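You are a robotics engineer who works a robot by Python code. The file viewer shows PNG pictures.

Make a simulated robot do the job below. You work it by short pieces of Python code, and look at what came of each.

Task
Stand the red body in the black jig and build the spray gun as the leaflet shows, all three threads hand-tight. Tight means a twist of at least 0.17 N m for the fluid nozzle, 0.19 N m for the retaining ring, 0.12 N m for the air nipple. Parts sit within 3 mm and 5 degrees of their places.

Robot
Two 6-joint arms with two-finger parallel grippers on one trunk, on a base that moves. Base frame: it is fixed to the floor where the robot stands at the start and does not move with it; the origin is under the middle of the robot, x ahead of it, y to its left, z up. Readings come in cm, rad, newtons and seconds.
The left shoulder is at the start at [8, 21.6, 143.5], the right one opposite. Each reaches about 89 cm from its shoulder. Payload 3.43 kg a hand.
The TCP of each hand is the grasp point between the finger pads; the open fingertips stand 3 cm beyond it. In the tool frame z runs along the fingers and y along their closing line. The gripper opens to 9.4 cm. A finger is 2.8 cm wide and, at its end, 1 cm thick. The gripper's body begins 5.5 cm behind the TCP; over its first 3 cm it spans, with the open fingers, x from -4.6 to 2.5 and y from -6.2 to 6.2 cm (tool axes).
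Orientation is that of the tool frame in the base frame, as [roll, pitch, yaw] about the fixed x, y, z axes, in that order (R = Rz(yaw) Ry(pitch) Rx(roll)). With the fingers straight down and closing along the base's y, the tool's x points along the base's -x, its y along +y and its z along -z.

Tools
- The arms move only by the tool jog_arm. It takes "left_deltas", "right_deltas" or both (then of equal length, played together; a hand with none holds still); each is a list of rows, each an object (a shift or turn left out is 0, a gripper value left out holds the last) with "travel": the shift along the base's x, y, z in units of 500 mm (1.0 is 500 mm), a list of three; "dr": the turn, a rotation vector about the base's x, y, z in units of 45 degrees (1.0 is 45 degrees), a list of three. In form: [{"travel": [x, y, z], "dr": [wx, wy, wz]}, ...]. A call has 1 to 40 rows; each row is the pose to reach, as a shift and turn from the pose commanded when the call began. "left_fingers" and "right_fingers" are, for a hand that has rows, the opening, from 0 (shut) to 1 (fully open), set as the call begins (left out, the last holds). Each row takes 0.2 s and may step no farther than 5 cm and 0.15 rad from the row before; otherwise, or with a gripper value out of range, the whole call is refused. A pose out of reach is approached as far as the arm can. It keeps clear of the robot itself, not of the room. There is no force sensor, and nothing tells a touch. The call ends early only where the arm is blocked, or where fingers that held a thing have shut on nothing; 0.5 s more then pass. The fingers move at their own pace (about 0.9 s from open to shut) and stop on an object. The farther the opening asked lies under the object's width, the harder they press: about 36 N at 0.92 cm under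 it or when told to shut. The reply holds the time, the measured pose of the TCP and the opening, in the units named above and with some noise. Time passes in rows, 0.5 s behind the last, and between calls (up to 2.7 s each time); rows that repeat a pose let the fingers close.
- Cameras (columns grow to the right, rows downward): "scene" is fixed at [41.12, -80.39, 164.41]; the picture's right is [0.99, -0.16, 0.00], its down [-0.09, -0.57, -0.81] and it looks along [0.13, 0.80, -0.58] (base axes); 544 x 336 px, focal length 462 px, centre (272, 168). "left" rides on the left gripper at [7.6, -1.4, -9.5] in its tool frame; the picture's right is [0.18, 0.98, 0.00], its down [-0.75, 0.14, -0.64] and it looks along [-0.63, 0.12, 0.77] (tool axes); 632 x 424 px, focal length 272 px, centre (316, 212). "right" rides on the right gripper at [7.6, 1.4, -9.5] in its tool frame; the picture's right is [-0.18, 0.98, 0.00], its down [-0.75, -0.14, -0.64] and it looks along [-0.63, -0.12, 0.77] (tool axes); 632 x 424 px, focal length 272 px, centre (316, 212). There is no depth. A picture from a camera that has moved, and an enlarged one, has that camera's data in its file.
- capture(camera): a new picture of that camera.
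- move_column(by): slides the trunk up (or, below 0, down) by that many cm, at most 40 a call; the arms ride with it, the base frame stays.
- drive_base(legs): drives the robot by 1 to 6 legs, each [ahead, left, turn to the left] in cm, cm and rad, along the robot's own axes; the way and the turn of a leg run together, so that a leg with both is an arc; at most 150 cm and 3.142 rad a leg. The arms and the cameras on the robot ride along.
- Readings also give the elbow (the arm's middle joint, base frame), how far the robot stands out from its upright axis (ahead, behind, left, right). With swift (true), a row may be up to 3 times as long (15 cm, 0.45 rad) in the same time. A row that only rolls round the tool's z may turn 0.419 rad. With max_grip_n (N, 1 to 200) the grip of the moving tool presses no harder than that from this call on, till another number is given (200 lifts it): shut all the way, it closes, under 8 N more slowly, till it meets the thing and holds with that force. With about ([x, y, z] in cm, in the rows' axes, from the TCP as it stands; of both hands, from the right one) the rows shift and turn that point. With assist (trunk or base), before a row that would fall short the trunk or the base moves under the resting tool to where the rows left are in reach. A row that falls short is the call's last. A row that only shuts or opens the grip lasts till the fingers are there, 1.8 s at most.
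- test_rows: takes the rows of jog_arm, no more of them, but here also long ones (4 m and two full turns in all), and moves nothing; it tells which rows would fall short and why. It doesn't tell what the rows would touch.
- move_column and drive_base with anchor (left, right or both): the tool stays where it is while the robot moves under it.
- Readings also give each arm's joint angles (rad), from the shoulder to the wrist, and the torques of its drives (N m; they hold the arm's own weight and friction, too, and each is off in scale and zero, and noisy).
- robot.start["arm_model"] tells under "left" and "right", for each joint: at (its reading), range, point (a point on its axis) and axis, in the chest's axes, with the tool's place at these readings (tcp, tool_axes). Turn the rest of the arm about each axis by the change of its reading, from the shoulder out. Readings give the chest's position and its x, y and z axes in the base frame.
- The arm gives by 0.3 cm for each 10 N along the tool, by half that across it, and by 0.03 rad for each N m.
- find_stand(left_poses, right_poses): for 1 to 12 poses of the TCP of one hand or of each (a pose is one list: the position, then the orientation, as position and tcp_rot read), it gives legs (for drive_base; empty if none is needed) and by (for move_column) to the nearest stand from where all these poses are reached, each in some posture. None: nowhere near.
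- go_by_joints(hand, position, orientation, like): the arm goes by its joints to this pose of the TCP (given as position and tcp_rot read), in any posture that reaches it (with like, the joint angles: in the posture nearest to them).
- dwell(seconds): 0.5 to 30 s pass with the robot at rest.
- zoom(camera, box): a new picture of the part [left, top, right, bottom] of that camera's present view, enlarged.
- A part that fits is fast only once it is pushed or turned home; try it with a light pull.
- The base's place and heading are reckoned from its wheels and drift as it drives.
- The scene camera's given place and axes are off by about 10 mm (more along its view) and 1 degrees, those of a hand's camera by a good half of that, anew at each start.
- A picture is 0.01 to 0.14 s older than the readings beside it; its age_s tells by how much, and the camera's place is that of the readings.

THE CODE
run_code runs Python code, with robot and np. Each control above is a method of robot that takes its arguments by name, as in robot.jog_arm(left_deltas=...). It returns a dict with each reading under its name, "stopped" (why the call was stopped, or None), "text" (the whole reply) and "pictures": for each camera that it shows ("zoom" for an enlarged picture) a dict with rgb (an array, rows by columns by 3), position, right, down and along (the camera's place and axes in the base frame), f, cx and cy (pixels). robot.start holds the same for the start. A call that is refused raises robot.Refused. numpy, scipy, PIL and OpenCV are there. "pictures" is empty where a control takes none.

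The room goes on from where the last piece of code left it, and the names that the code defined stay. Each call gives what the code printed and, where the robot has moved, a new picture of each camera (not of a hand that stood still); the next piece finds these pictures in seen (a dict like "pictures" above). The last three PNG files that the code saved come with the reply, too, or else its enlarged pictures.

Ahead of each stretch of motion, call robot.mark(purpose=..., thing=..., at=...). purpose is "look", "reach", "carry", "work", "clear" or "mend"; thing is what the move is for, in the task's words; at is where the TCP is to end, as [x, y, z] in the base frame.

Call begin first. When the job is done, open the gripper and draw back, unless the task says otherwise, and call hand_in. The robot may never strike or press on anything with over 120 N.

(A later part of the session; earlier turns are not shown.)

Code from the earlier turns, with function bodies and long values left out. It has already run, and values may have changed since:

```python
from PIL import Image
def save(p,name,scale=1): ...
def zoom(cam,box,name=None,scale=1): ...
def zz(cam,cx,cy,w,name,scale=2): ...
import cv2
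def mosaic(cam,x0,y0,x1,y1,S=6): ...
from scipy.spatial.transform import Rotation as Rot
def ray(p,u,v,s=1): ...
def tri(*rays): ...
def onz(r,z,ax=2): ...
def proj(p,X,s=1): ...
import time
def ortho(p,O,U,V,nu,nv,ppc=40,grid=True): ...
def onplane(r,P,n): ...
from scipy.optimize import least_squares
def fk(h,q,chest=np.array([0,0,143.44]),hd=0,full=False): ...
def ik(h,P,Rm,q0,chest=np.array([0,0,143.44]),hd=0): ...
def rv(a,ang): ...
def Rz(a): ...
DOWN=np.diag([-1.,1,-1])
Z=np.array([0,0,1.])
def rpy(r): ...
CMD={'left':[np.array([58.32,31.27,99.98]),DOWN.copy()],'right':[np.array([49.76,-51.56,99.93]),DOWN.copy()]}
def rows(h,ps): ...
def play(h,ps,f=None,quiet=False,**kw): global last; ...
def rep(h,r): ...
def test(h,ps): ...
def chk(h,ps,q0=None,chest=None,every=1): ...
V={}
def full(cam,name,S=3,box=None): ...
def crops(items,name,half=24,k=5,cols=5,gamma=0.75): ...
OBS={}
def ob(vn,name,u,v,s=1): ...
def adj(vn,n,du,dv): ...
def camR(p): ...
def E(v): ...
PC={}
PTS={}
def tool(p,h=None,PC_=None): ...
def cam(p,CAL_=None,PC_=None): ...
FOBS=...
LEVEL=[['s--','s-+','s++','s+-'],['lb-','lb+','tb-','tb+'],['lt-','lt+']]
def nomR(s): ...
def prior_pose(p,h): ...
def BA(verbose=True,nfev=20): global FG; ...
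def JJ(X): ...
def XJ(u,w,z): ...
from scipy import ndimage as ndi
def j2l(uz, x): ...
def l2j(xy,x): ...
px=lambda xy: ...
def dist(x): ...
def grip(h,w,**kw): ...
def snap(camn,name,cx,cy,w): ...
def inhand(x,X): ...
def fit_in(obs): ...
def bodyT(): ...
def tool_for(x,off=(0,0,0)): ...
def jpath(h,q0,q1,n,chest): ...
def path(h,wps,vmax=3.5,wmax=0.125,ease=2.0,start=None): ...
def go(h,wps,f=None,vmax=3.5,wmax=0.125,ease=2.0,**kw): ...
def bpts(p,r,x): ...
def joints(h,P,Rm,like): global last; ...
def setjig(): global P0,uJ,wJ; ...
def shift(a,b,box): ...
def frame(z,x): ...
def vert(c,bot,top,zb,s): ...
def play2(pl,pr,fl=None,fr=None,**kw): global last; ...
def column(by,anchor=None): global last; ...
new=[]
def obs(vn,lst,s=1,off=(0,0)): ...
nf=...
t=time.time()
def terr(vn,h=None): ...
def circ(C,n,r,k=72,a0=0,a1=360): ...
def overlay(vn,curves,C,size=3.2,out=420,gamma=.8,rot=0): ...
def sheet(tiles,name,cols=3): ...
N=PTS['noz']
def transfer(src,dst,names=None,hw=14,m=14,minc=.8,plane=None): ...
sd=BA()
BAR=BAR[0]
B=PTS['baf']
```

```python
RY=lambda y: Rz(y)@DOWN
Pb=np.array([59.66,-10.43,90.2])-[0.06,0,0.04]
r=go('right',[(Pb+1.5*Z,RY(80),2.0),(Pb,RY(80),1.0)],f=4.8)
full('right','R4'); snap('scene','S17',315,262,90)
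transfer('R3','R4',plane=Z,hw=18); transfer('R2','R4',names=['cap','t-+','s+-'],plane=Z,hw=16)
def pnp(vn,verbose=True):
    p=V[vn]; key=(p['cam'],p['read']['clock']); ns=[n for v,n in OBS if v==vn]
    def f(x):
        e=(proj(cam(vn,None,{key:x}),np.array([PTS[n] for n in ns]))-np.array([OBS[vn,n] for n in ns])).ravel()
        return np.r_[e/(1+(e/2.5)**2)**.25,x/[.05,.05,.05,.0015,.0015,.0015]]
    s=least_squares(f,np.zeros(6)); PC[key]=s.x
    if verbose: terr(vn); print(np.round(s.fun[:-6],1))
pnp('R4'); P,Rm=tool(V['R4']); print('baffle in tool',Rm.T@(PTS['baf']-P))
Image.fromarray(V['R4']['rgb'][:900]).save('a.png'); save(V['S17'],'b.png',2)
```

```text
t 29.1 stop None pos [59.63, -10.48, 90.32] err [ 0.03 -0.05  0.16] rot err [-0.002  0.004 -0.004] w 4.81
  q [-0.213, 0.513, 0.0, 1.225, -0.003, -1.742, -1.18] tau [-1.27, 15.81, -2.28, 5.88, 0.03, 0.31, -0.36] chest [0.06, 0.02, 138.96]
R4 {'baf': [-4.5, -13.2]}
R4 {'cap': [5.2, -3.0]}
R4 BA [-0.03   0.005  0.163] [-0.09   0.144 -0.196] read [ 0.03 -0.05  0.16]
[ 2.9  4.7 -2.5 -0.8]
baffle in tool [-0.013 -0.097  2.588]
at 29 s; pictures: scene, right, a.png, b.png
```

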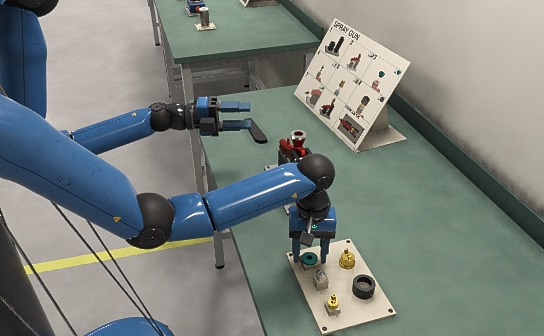

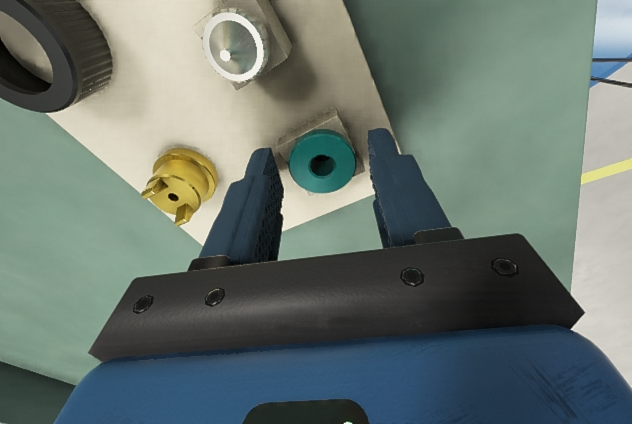

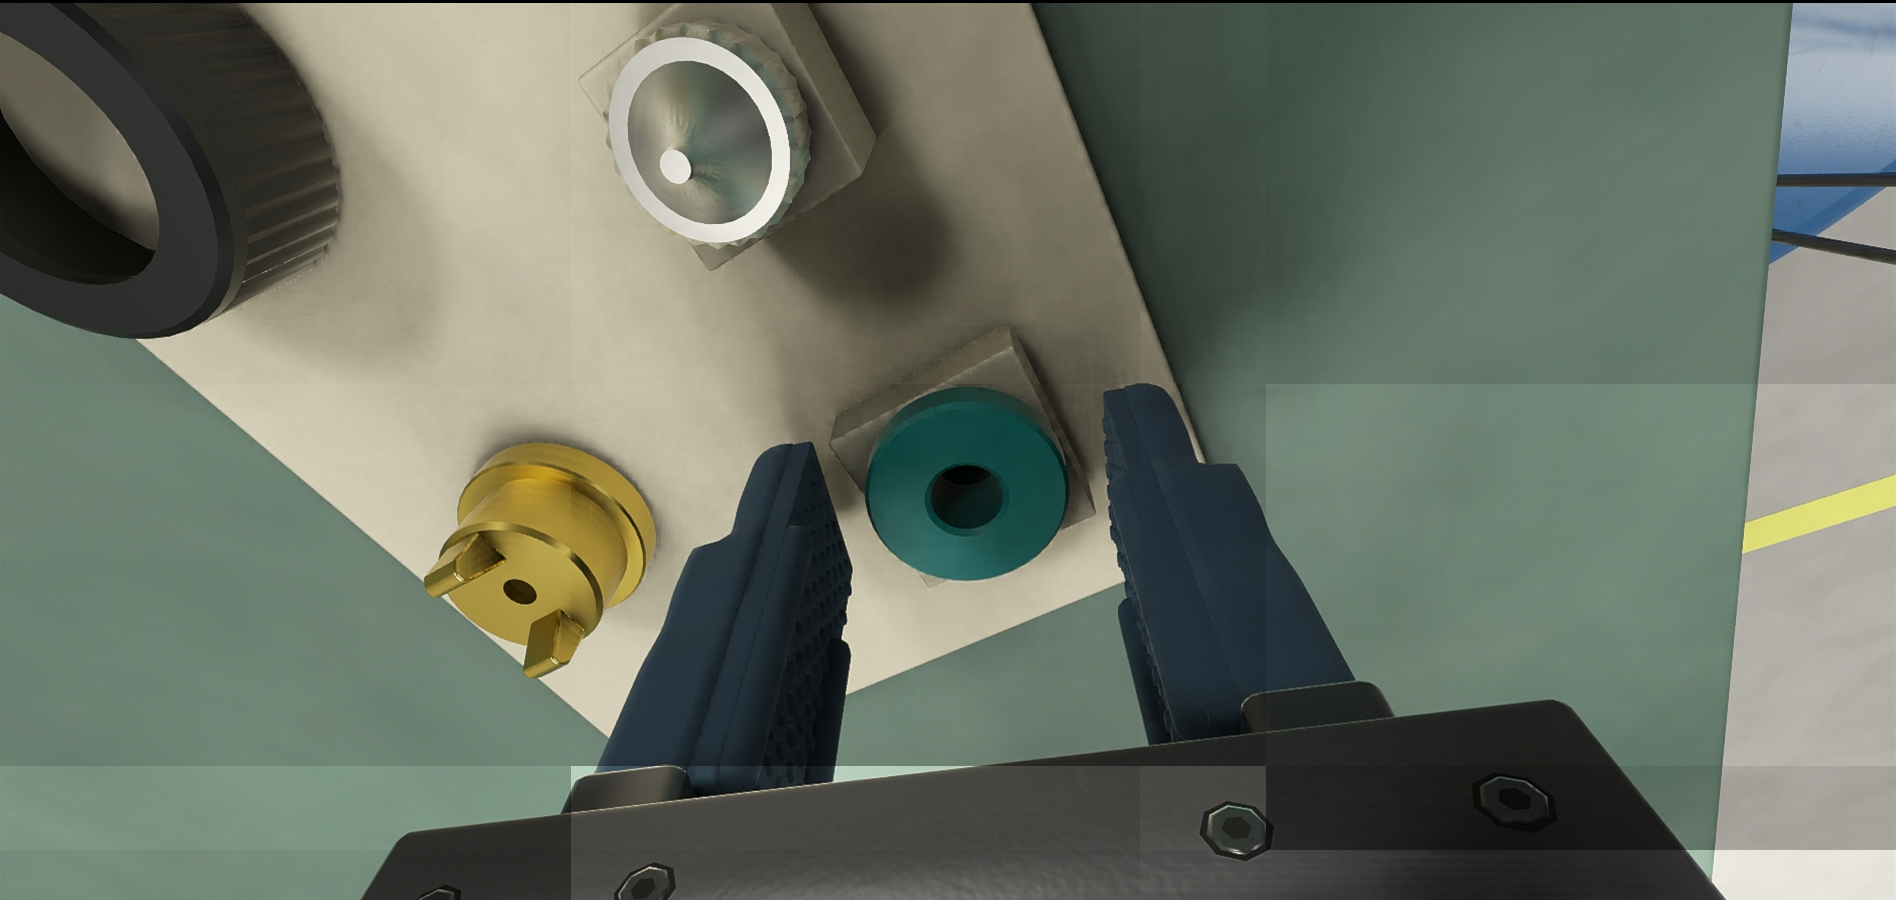

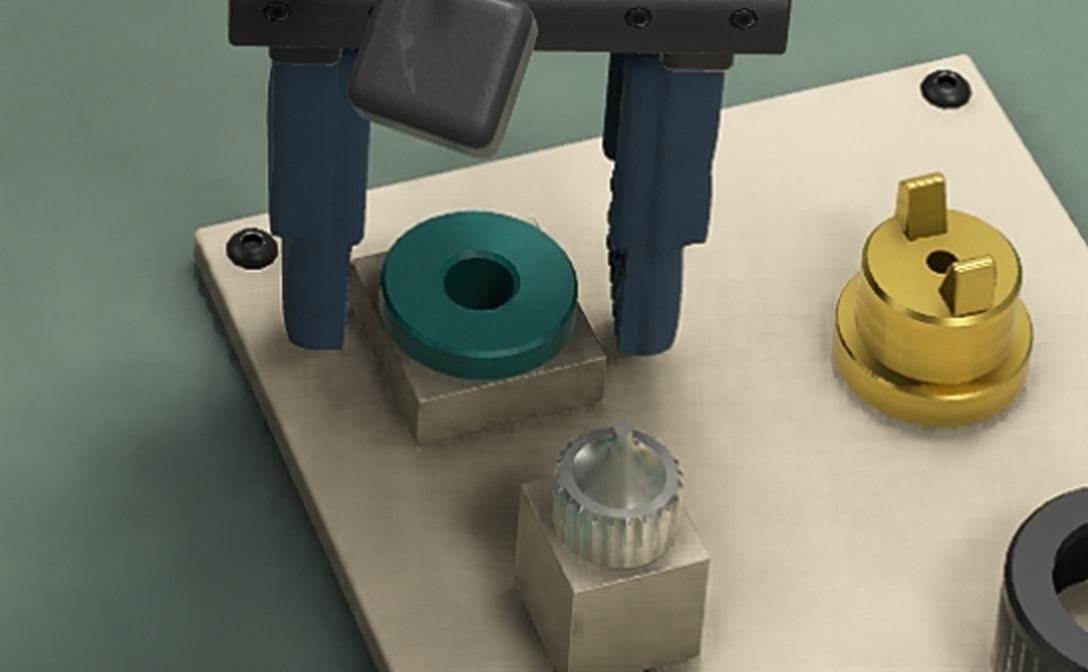

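```python
obs('R4',[('baf',966.7,499),('noz',675.5,166.5),('cap',520,591.5),('pa',830,445),('pb',1096,513),('pc',1013,344),('pn',578,79)])
obs('R3',[('pa',892,398),('pb',1106,387),('pc',997,281),('pn',665,212)])
obs('S17',[('pa',606,357),('pc',418,402),('pb',352,262),('pn',710,559)],2)
FOBS+=[('S17','right',1,1,343/2,349.5/2),('S17','right',1,-1,617/2,353.5/2),('R4','right',1,1,1103.5,391),('R4','right',1,-1,812,442)]
sd=BA(); setjig(); terr('R4')
for n in ['baf','noz','cap','nip','pa','pb','pc','pn']: print(n,PTS[n],sd[n])
P,Rm=tool(V['R4']); print('baffle in tool',Rm.T@(PTS['baf']-P),'ped',Rm.T@(PTS['pc']-P))
```

```text
J0 labB(2.0,-0.7) rms 0.64
L1  rms 0.66
L10f  rms 0.52
L11f s++(0.2,1.9) lb+(-1.4,-1.8) rms 0.94
L15f  rms 0.35
L16f  rms 0.35
L2 labA(-3.1,0.2) rms 1.25
LB  rms 0.54
LJ  rms 0.40
R1  rms 0.19
R2  rms 0.26
R3 pa(0.5,1.5) rms 0.50
R4  rms 0.49
S15  rms 0.28
S17  rms 0.42
F L1 -1 1 [ 0.8 -1.7];F R1 -1 1 [-0.4 -1.9];
cost 84.39165589552567 FG [1.359 0.078 2.938]
left [ 0.499 -0.623  0.14 ] [ 0.398 -0.161 -0.099] sd [0.02  0.018 0.023] [0.061 0.049 0.048]
right [-0.237 -0.329 -0.389] [-0.416 -0.234 -0.347] sd [0.03  0.029 0.04 ] [0.11  0.096 0.07 ]
scene [-0.733  1.397 -1.109] [-0.414  0.005  0.073] sd [0.151 0.082 0.209] [0.067 0.067 0.078]
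jig [59.473 17.935 86.262] [-0.137  0.991  0.   ] [-0.614  2.277 86.478]
R4 BA [ 0.014 -0.014  0.094] [-0.098  0.15  -0.149] read [ 0.03 -0.05  0.16]
baf [ 59.649 -10.429  87.684] [0.028 0.044 0.078]
noz [ 60.545 -16.842  90.686] [0.027 0.028 0.057]
cap [ 67.926 -11.753  88.17 ] [0.045 0.042 0.063]
nip [ 61.403 -23.368  90.512] [0.063 0.115 0.142]
pa [ 61.667 -11.933  86.966] [0.037 0.045 0.085]
pb [57.615 -8.905 86.95 ] [0.026 0.062 0.097]
pc [ 58.098 -12.468  86.951] [0.026 0.04  0.081]
pn [ 61.945 -17.9    88.325] [0.03  0.032 0.057]
baffle in tool [-0.026 -0.037  2.57 ] ped [2.253 1.128 3.311]
at 29 s; pictures: none, as the robot has not moved
```

```python
Pb=CMD['right'][0]+[0.02,0,-0.17]
r=play('right',[(Pb,RY(80))]*3,f=0)
snap('right','R5',322,165,105)
robot.mark(purpose='carry',thing='teal baffle',at=(BAR+3.15*Z).tolist())
ps=path('right',[(Pb+2.5*Z,RY(80),1.5),([64.5,-5,103],RY(80)),([65,5,109],RY(80)),(BAR+[0.3,-2.5,6.3],RY(80)),(BAR+5.2*Z,RY(80),1.5)])
chk('right',ps,every=3); test('right',ps)
for p,_ in ps: print(JJ(p),end=' ')
save(V['R5'],'a.png')
```

```text
t 30.3 stop None pos [59.68, -10.47, 90.07] err [ 0.06 -0.04  0.08] rot err [-0.003  0.004 -0.004] w 3.47
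  q [-0.213, 0.513, 0.0, 1.216, -0.003, -1.735, -1.18] tau [-1.29, 16.77, -2.34, 5.41, 0.01, 0.35, -0.41] chest [0.06, 0.02, 138.96]
0 [ 59.62  -10.43   90.388] [-0.21  0.51  0.    1.23  0.   -1.74 -1.18] 0.0 elb [ 28.4 -17.1 109.1] wr [ 59.6 -10.4 110.9]
3 [61.388 -8.463 96.298] [-0.24  0.6   0.    1.27  0.   -1.87 -1.16] 0.0 elb [ 30.8 -16.  111.1] wr [ 61.4  -8.5 116.8]
6 [ 64.553  -2.957 104.148] [-0.32  0.8   0.    1.15  0.   -1.95 -1.08] 0.0 elb [ 35.2 -12.6 116.4] wr [ 64.6  -3.  124.6]
9 [ 64.495   6.103 108.91 ] [-0.46  0.97  0.    0.97  0.   -1.94 -0.94] 0.0 elb [ 36.7  -7.5 121.4] wr [ 64.5   6.1 129.4]
12 [ 62.212  14.33  109.289] [-0.58  1.06  0.    0.79  0.   -1.85 -0.81] 0.0 elb [ 35.9  -3.1 124.5] wr [ 62.2  14.3 129.8]
14 [ 62.037  15.713 108.702] [-0.6   1.09  0.    0.71  0.   -1.8  -0.79] 0.0 elb [ 35.9  -2.3 125.5] wr [ 62.   15.7 129.2]
every row is in reach
[-28.118  -3.74   90.388] [-28.07   -3.683  91.535] [-27.53   -3.044  93.607] [-26.411  -1.719  96.298] [-25.126  -0.197  99.166] [-23.631   1.203 101.898] [-21.39    2.17  104.148] [-18.512   2.766 105.986] [-15.552   3.282 107.728] [-12.408   3.354 108.91 ] [ -9.048   2.898 109.427] [ -6.02    2.411 109.572] [ -3.946   2.219 109.289] [ -2.917   2.229 108.861] [ -2.552   2.236 108.702]
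at 30 s; pictures: scene, right, a.png
```

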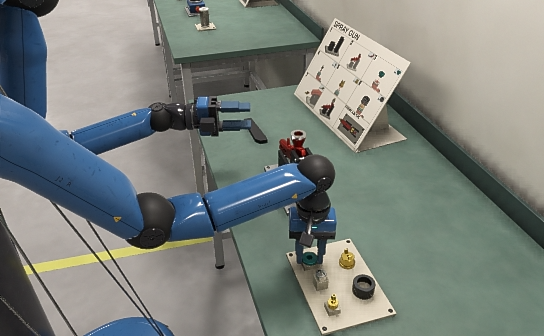

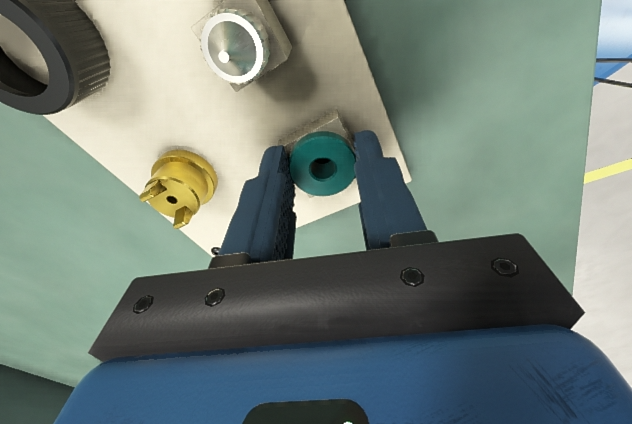

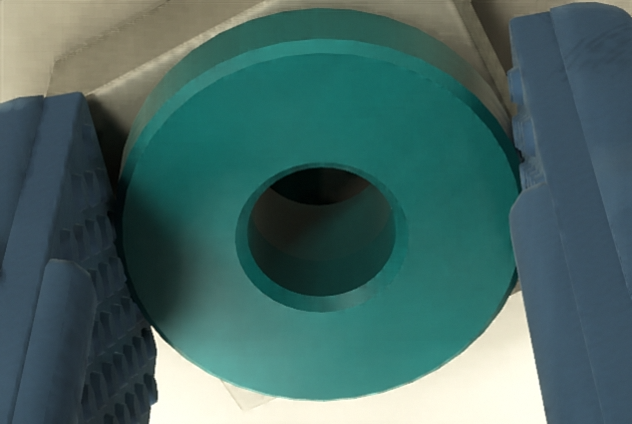

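```python
r=go('right',[(Pb+3*Z,RY(80),1.5),([64.5,-5,103],RY(80)),([65,5,109],RY(80)),(BAR+[0.3,-2.5,6.3],RY(80)),(BAR+5.0*Z,RY(80),1.5)])
K=[20]
def look3(rc=(322,165),lz=(335,186),sc=(298,128),name='a.png',fullr=False):
    K[0]+=1; k=K[0]
    snap('right',f'R{k}',*rc,105); snap('left',f'L{k}',*lz,105); snap('scene',f'S{k}',*sc,90)
    if fullr: full('right',f'R{k}f')
    a=V[f'R{k}']['rgb']; b=np.rot90(V[f'L{k}']['rgb']); c=cv2.resize(V[f'S{k}']['rgb'][10:326,166:378],None,fx=2,fy=2,interpolation=cv2.INTER_CUBIC)
    o=np.zeros((632,632+424+424,3),np.uint8); o[:424,:632]=a; o[:,632:1056]=b; o[:,1056:]=c
    Image.fromarray(o).save(name); print('look',k); return k
k=look3(fullr=True); full('left',f'L{k}f'); transfer('L16f',f'L{k}f'); pnp(f'L{k}f')
```

```text
t 33.8 stop None pos [62.36, 15.6, 108.56] err [ 0.323 -0.113  0.058] rot err [ 0.002 -0.003  0.004] w 3.47
  q [-0.602, 1.091, 0.0, 0.709, -0.002, -1.794, -0.799] tau [-1.04, 21.78, -2.29, 5.72, 0.14, 0.27, -0.41] chest [0.05, 0.04, 138.96]
look 21
L21f {'s++': [1.8, -0.1], 's-+': [2.0, -1.7], 's--': [-1.0, -1.4], 'pinD': [1.3, -0.2], 'pinC': [0.9, -0.9], 'lb+': [1.1, -0.6], 'tb+': [0.4, -2.0], 'tb-': [-0.3, -1.0], 'lb-': [0.7, -0.5]}
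L21f BA [-0.05   0.116  0.05 ] [-0.111 -0.061  0.032] read [-0.1   0.08  0.13]
[-0.3 -0.4 -0.1  0.5  1.   0.5 -0.4 -0.5 -0.3  0.1  0.3 -0.4 -0.   1.   0.5  0.1 -0.  -0.5]
at 34 s; pictures: scene, right, a.png
```

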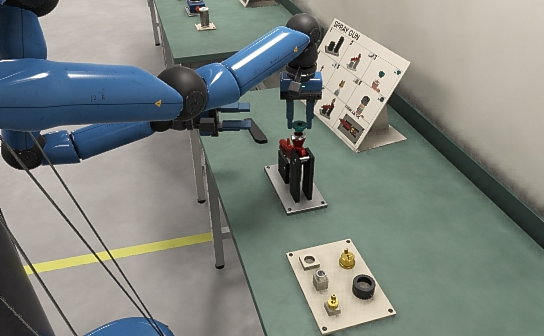

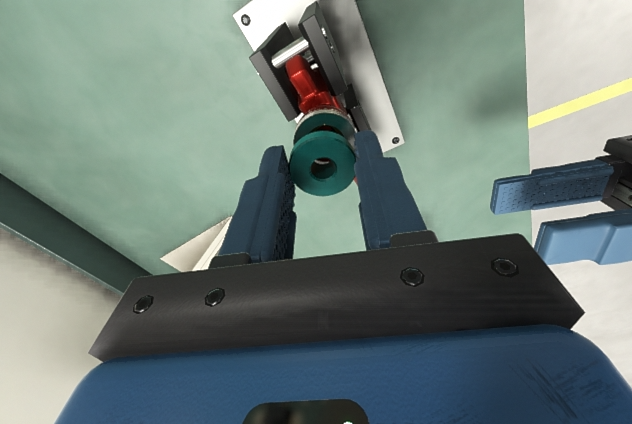

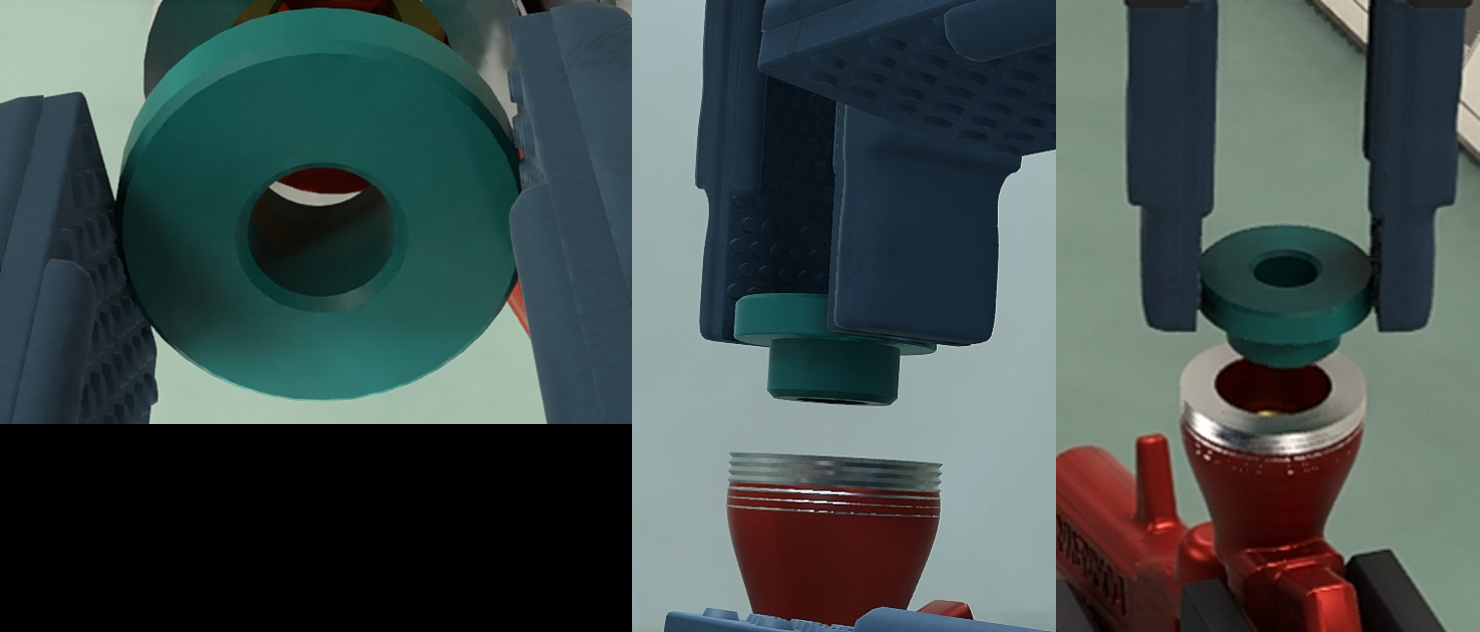

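```python
def sideimg(vn,C,z0,z1,half=3.0,ppc=100):
    c=cam(vn); d=np.array(C)-c['position']; d[2]=0; d/=np.linalg.norm(d); e=np.cross(d,Z)
    O=np.array([C[0],C[1],z1])-half*e
    return ortho(c,O,e,-Z,2*half,z1-z0,ppc,grid=False),e
def edges(vn,C,z0,z1,r,c0=0,win=.4,dr=.08):
    im,e=sideimg(vn,C,z0,z1,3.5); g=np.linalg.norm(ndi.gaussian_filter(im.astype(float),(1,1.5,0),order=(0,1,0)),axis=2)
    g=np.sqrt(g).mean(0); x=np.arange(len(g))/100-3.5; best=(-1,0,0)
    for cc in np.arange(c0-win,c0+win,.005):
        rr=np.arange(r-dr,r+dr,.005); s=np.interp(cc-rr,x,g)*np.interp(cc+rr,x,g)
        if s.max()>best[0]: best=(s.max(),cc,rr[s.argmax()])
    return best[1],best[2],e
def axis_xy(k,z0,z1,r,C=None,zs=None,rs=None,**kw):
    C=BAR if C is None else C
    a=edges(f'L{k}',C,z0,z1,r,**kw); b=edges(f'S{k}',C,*(zs or (z0,z1)),rs or r,**kw)
    d=np.linalg.solve([a[2][:2],b[2][:2]],[a[0],b[0]]); print('  L %.3f r %.3f  S %.3f r %.3f ->'%(a[0],a[1],b[0],b[1]),d); return np.r_[d,0]
def sides(k,z0=101.5,z1=109,name='b.png',C=None):
    C=BAR if C is None else C; o=[]
    for vn in(f'L{k}',f'S{k}'):
        im,e=sideimg(vn,C,z0,z1); im=(255*(im/255.)**.75).astype(np.uint8)
        for zz_ in np.arange(np.ceil(z0),z1,.5):
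            y=int(round((z1-zz_)*100)); cv2.line(im,(0,y),(25,y),(255,255,0),1); cv2.putText(im,'%.1f'%zz_,(27,y+4),0,.4,(255,255,0),1)
            for x in range(100,600,100): cv2.circle(im,(x,y),1+(x==300),(255,0,255),-1)
        o.append(im)
    Image.fromarray(np.hstack(o)).save(name)
sides(k)
db=axis_xy(k,102.3,102.5,1.84,win=.15); dp=axis_xy(k,104.55,105.1,1.13,zs=(104.5,104.65)); dp2=axis_xy(k,104.55,105.1,1.13,zs=(106.05,106.15),rs=.74)
print(dp-db)
```

```text
L 0.030 r 1.850  S -0.005 r 1.865 -> [-0.012 -0.03 ]
  L -0.105 r 1.145  S 0.160 r 1.150 -> [ 0.163 -0.005]
  L -0.105 r 1.145  S 0.160 r 0.660 -> [ 0.163 -0.005]
[0.175 0.025 0.   ]
at 34 s; pictures: b.png
```

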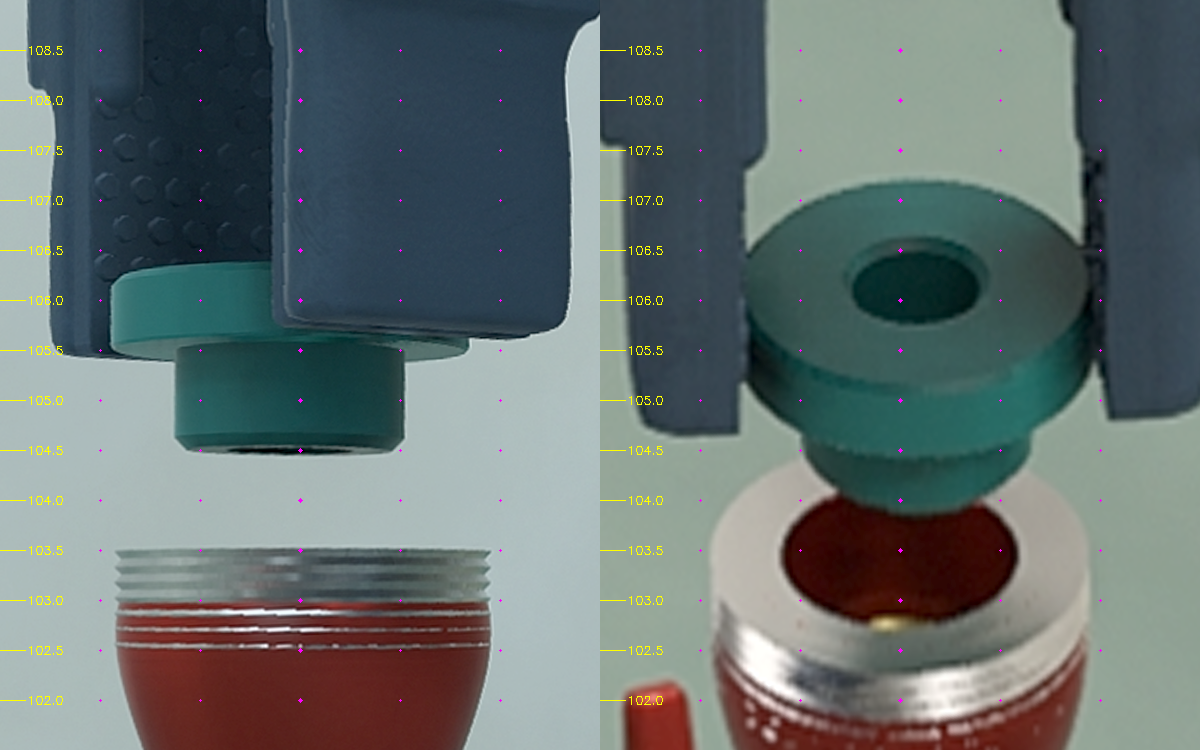

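```python
def rel(h,d,dR=None,v=0.6,**kw):
    return go(h,[(CMD[h][0]+np.array(d,float),CMD[h][1] if dR is None else dR@CMD[h][1])],vmax=v,ease=0,**kw)
rel('right',[-0.175,-0.025,-0.85])
k=look3(); sides(k)
db=axis_xy(k,102.3,102.5,1.84,win=.15); dp=axis_xy(k,103.85,104.3,1.14,zs=(105.2,105.3),rs=.64); print(dp-db)
```

```text
t 34.6 stop None pos [62.12, 15.67, 107.72] err [ 0.258 -0.018  0.068] rot err [ 0.002 -0.003  0.004] w 3.47
  q [-0.604, 1.079, 0.0, 0.705, -0.002, -1.778, -0.798] tau [-1.53, 21.97, -2.33, 5.67, 0.03, 0.31, -0.35] chest [0.06, 0.04, 138.96]
look 22
  L 0.020 r 1.850  S -0.095 r 1.775 -> [-0.086  0.05 ]
  L -0.075 r 1.155  S -0.015 r 0.645 -> [0.006 0.095]
[0.092 0.045 0.   ]
at 35 s; pictures: scene, right, a.png, b.png
```

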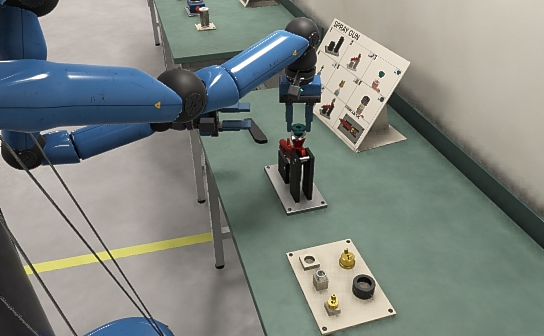

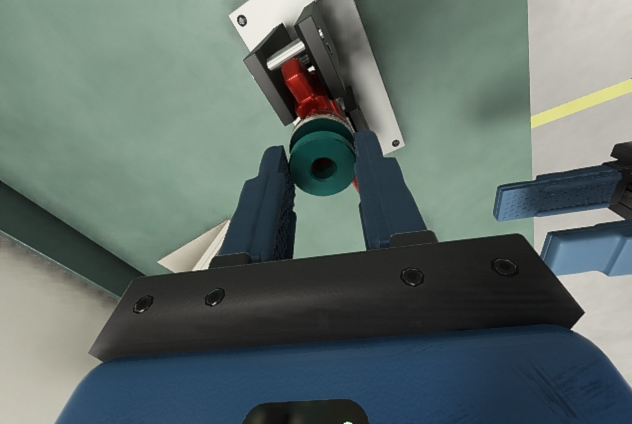

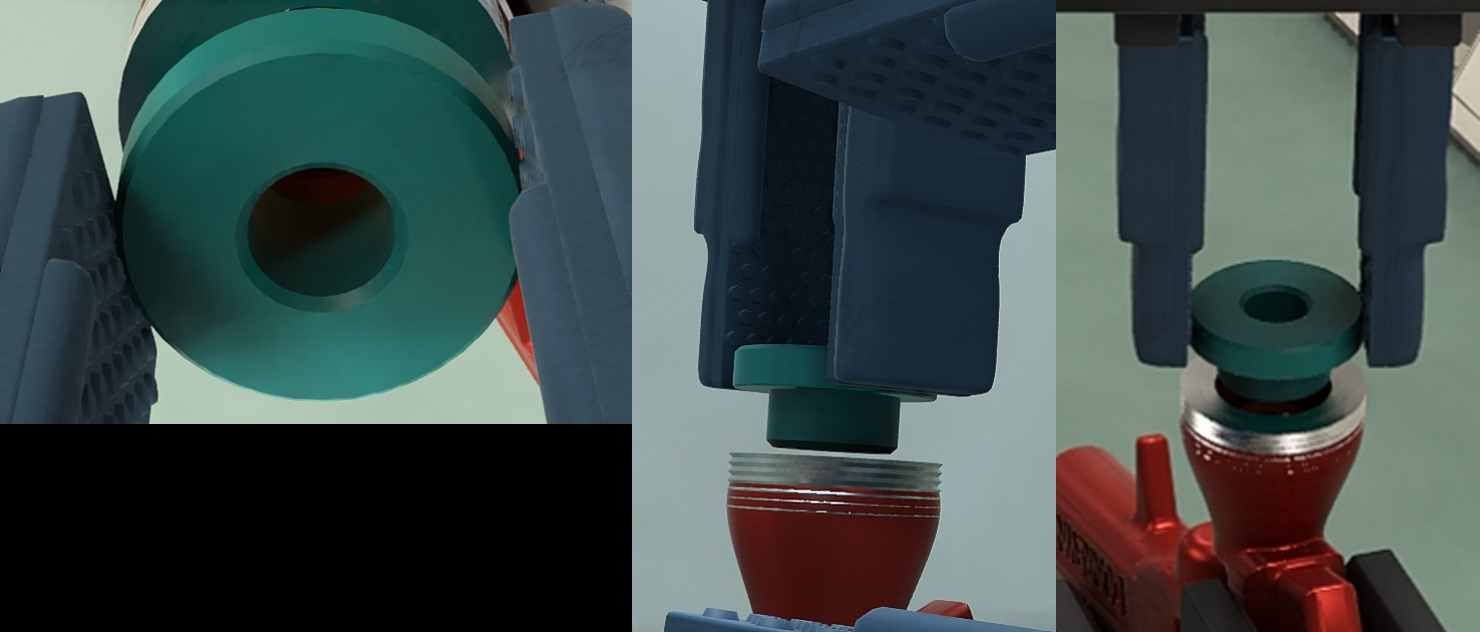

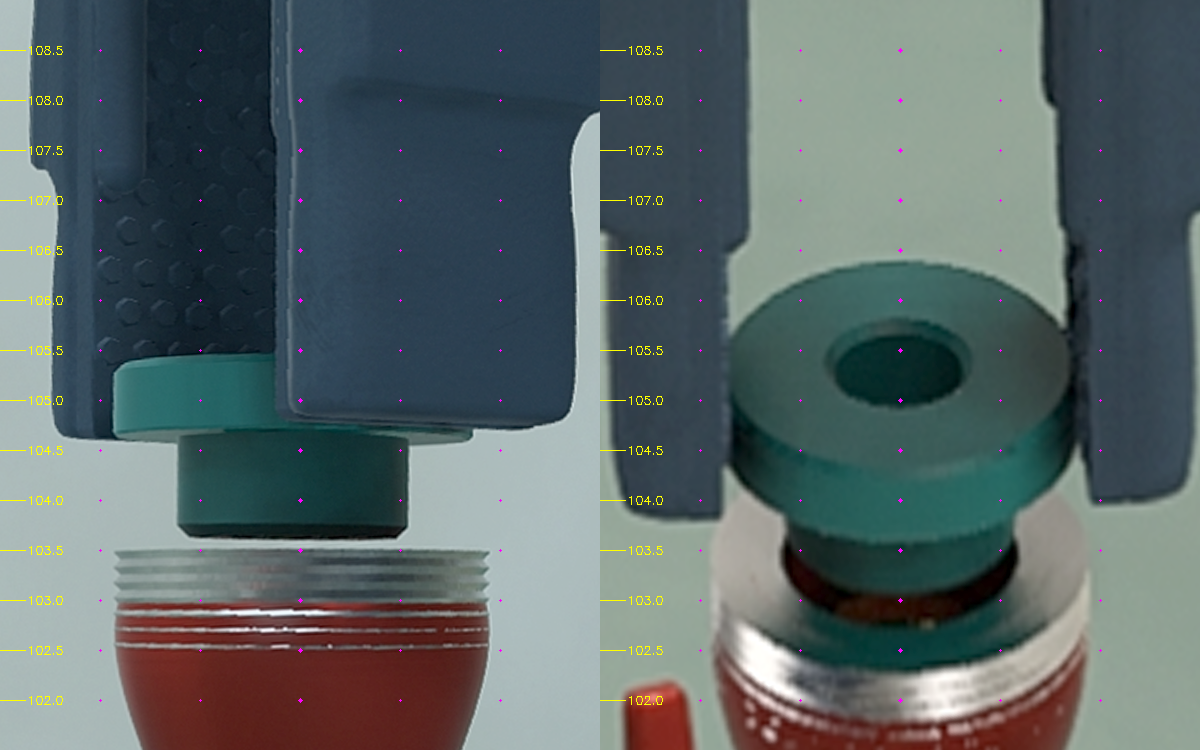

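```python
Pc,Rc=CMD['right']; Pi=Pc+[-0.015,-0.11,0]
r=play('right',[(Pi-z*Z,Rc) for z in (0.05,0.25,0.55,0.85,1.1)])
k=look3(); sides(k)
```

```text
t 35.8 stop None pos [62.02, 15.59, 106.49] err [ 0.173  0.012 -0.062] rot err [ 0.003 -0.005  0.002] w 3.47
  q [-0.602, 1.07, 0.0, 0.688, -0.002, -1.752, -0.798] tau [-1.43, 21.76, -2.22, 5.66, 0.07, 0.3, -0.38] chest [0.06, 0.03, 138.96]
look 23
at 36 s; pictures: scene, right, a.png, b.png
```

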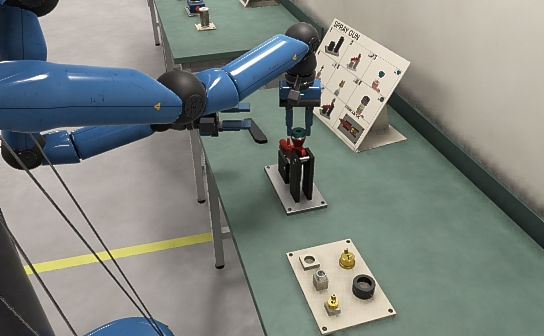

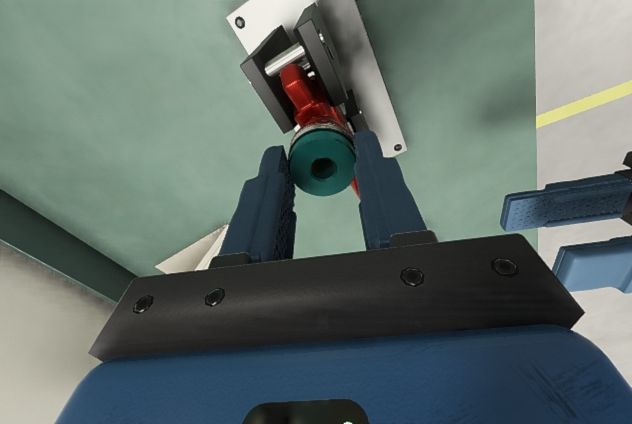

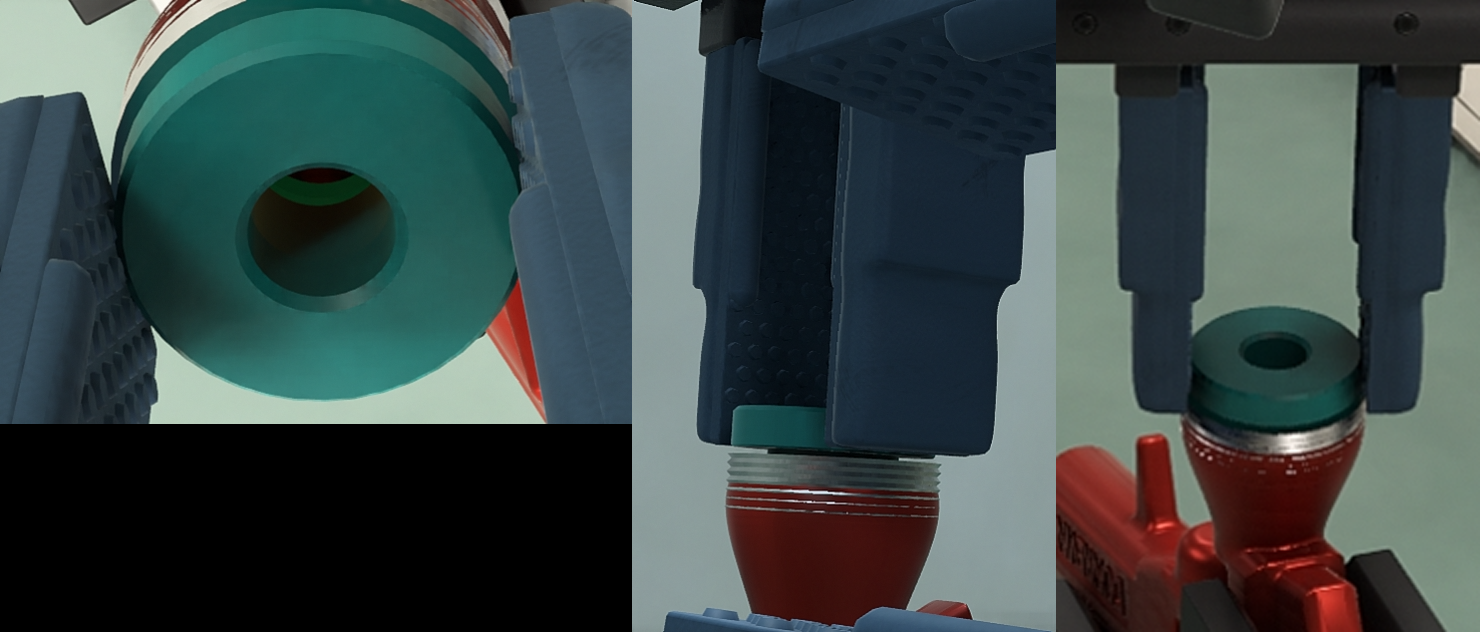

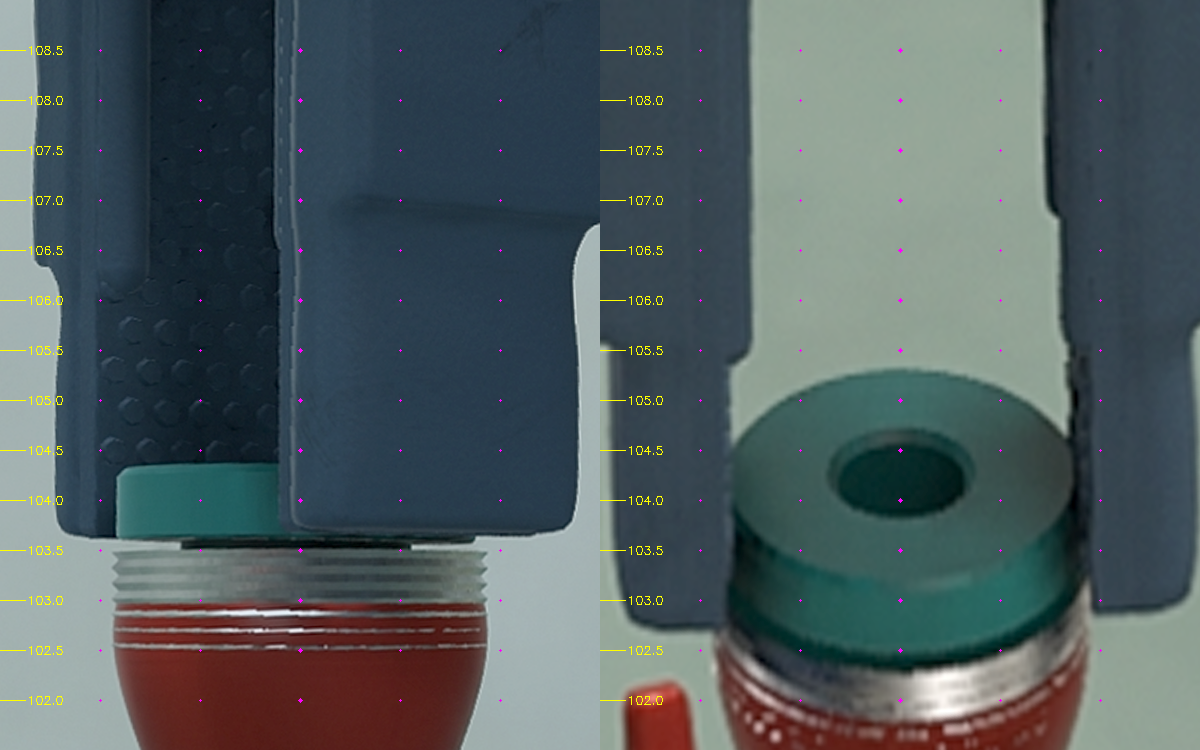

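```python
Pc,Rc=CMD['right']; Phome=Pc+[-0.01,-0.04,-0.09]
robot.mark(purpose='work',thing='teal baffle',at=Phome.tolist())
r=play('right',[(Phome-z*Z,Rc) for z in (0.0,0.2,0.4)])
k=look3(); sides(k)
```

```text
t 36.7 stop None pos [61.98, 15.54, 106.46] err [0.143 0.002 0.398] rot err [ 0.003 -0.005  0.004] w 3.47
  q [-0.602, 1.068, 0.0, 0.688, -0.002, -1.751, -0.798] tau [-1.95, 16.93, -2.34, 3.13, 0.29, 0.29, -0.35] chest [-0.03, -0.0, 138.96]
look 24
at 37 s; pictures: scene, a.png, b.png
```

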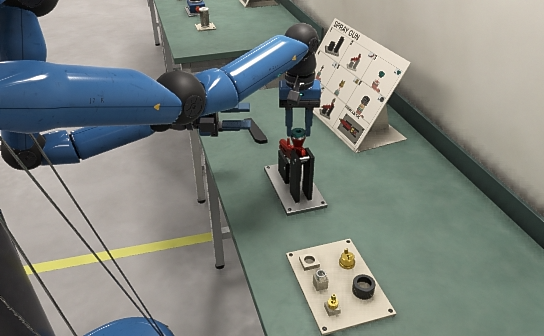

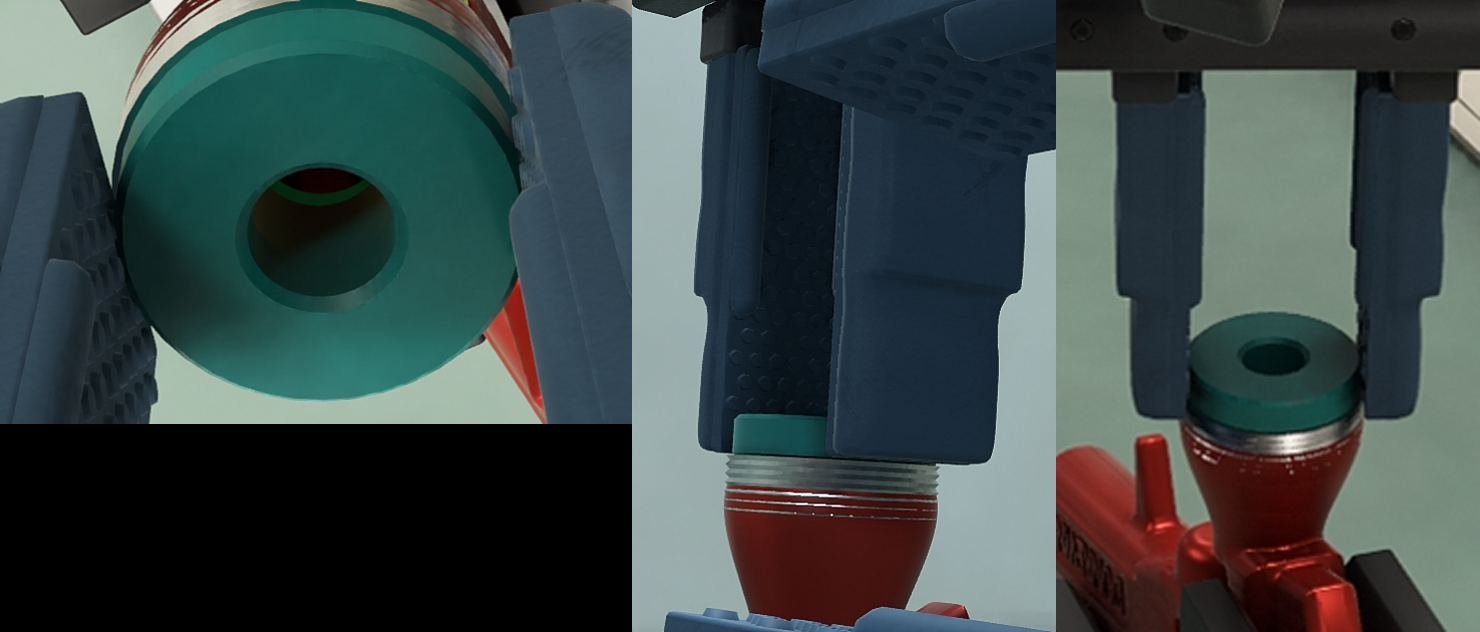

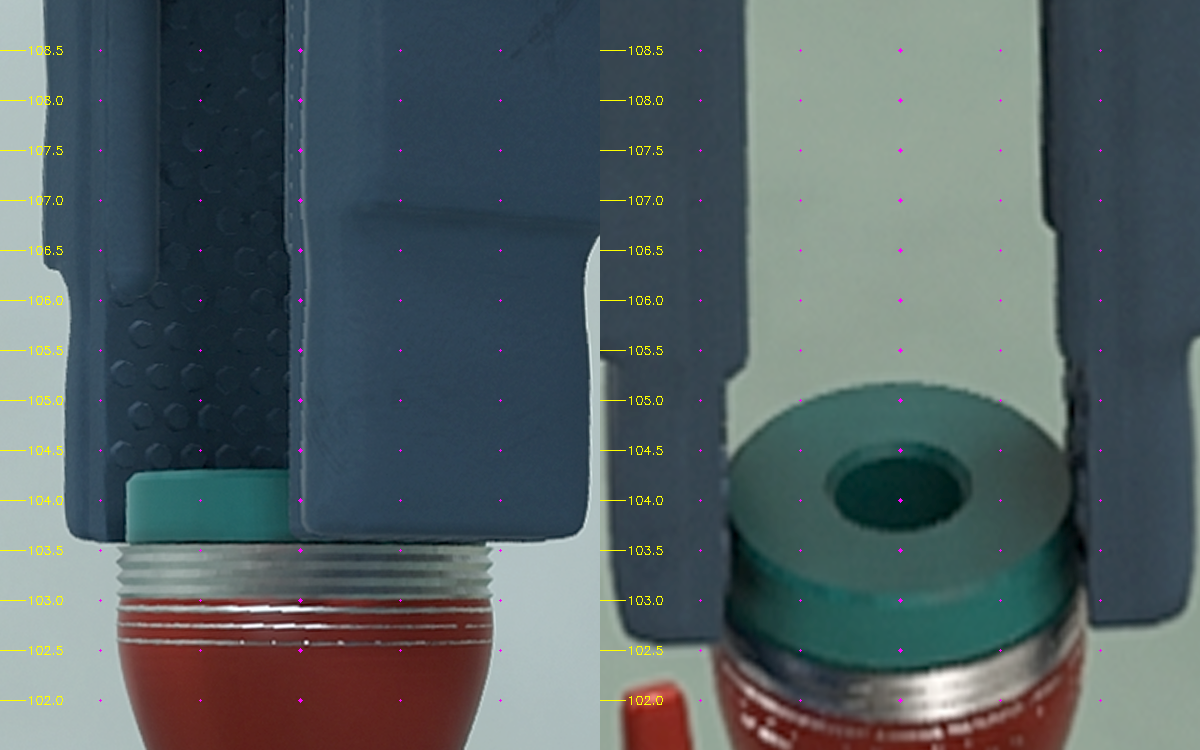

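```python
r=play('right',[(Phome-z*Z,Rc) for z in (0.7,0.95,0.5,0.1,-0.15)])
k=look3(); sides(k)
```

```text
t 38.2 stop None pos [62.03, 15.56, 106.7] err [0.193 0.022 0.088] rot err [ 0.002 -0.003  0.002] w 3.47
  q [-0.602, 1.066, 0.0, 0.7, 0.0, -1.761, -0.799] tau [-0.85, 22.15, -2.26, 5.49, -0.04, 0.21, -0.4] chest [0.07, -0.05, 139.02]
look 25
at 38 s; pictures: scene, a.png, b.png
```

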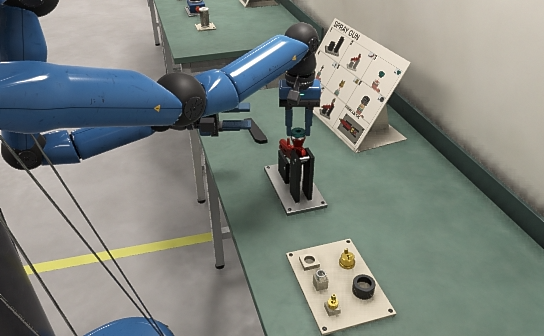

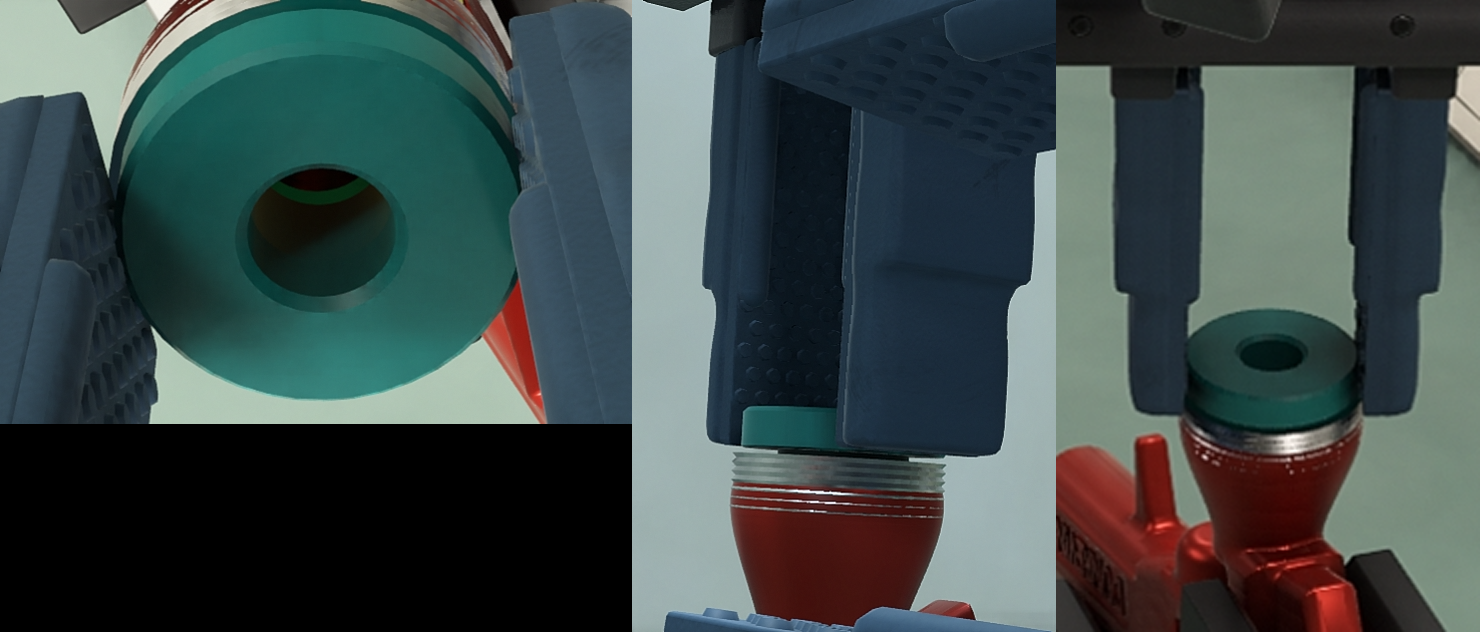

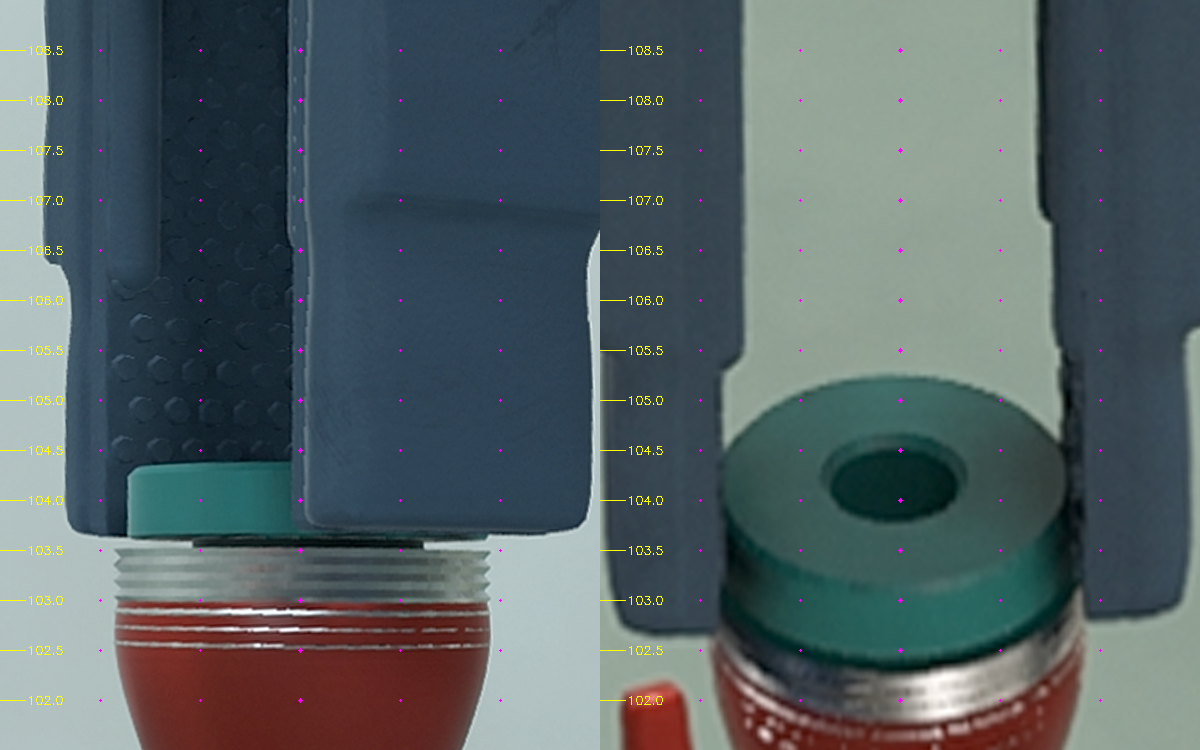

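```python
rel('right',[0.067,0.023,1.2])
k=look3(); sides(k)
db=edges(f'L{k}',BAR,102.3,102.5,1.84,win=.15); dp=axis_xy(k,104.0,104.5,1.14,zs=(105.35,105.45),rs=.64); print(db,dp)
```

```text
t 38.9 stop None pos [62.12, 15.46, 107.85] err [ 0.216 -0.101  0.038] rot err [ 0.002 -0.003  0.002] w 3.47
  q [-0.6, 1.077, 0.0, 0.712, -0.002, -1.784, -0.799] tau [-1.34, 22.44, -2.39, 5.28, 0.05, 0.29, -0.4] chest [0.05, -0.1, 139.02]
look 26
  L 0.070 r 1.150  S 0.090 r 0.620 -> [ 0.059 -0.146]
(np.float64(0.0650000000000002), np.float64(1.854999999999998), array([-0.665, -0.747,  0.   ])) [ 0.059 -0.146  0.   ]
at 39 s; pictures: scene, right, a.png, b.png
```

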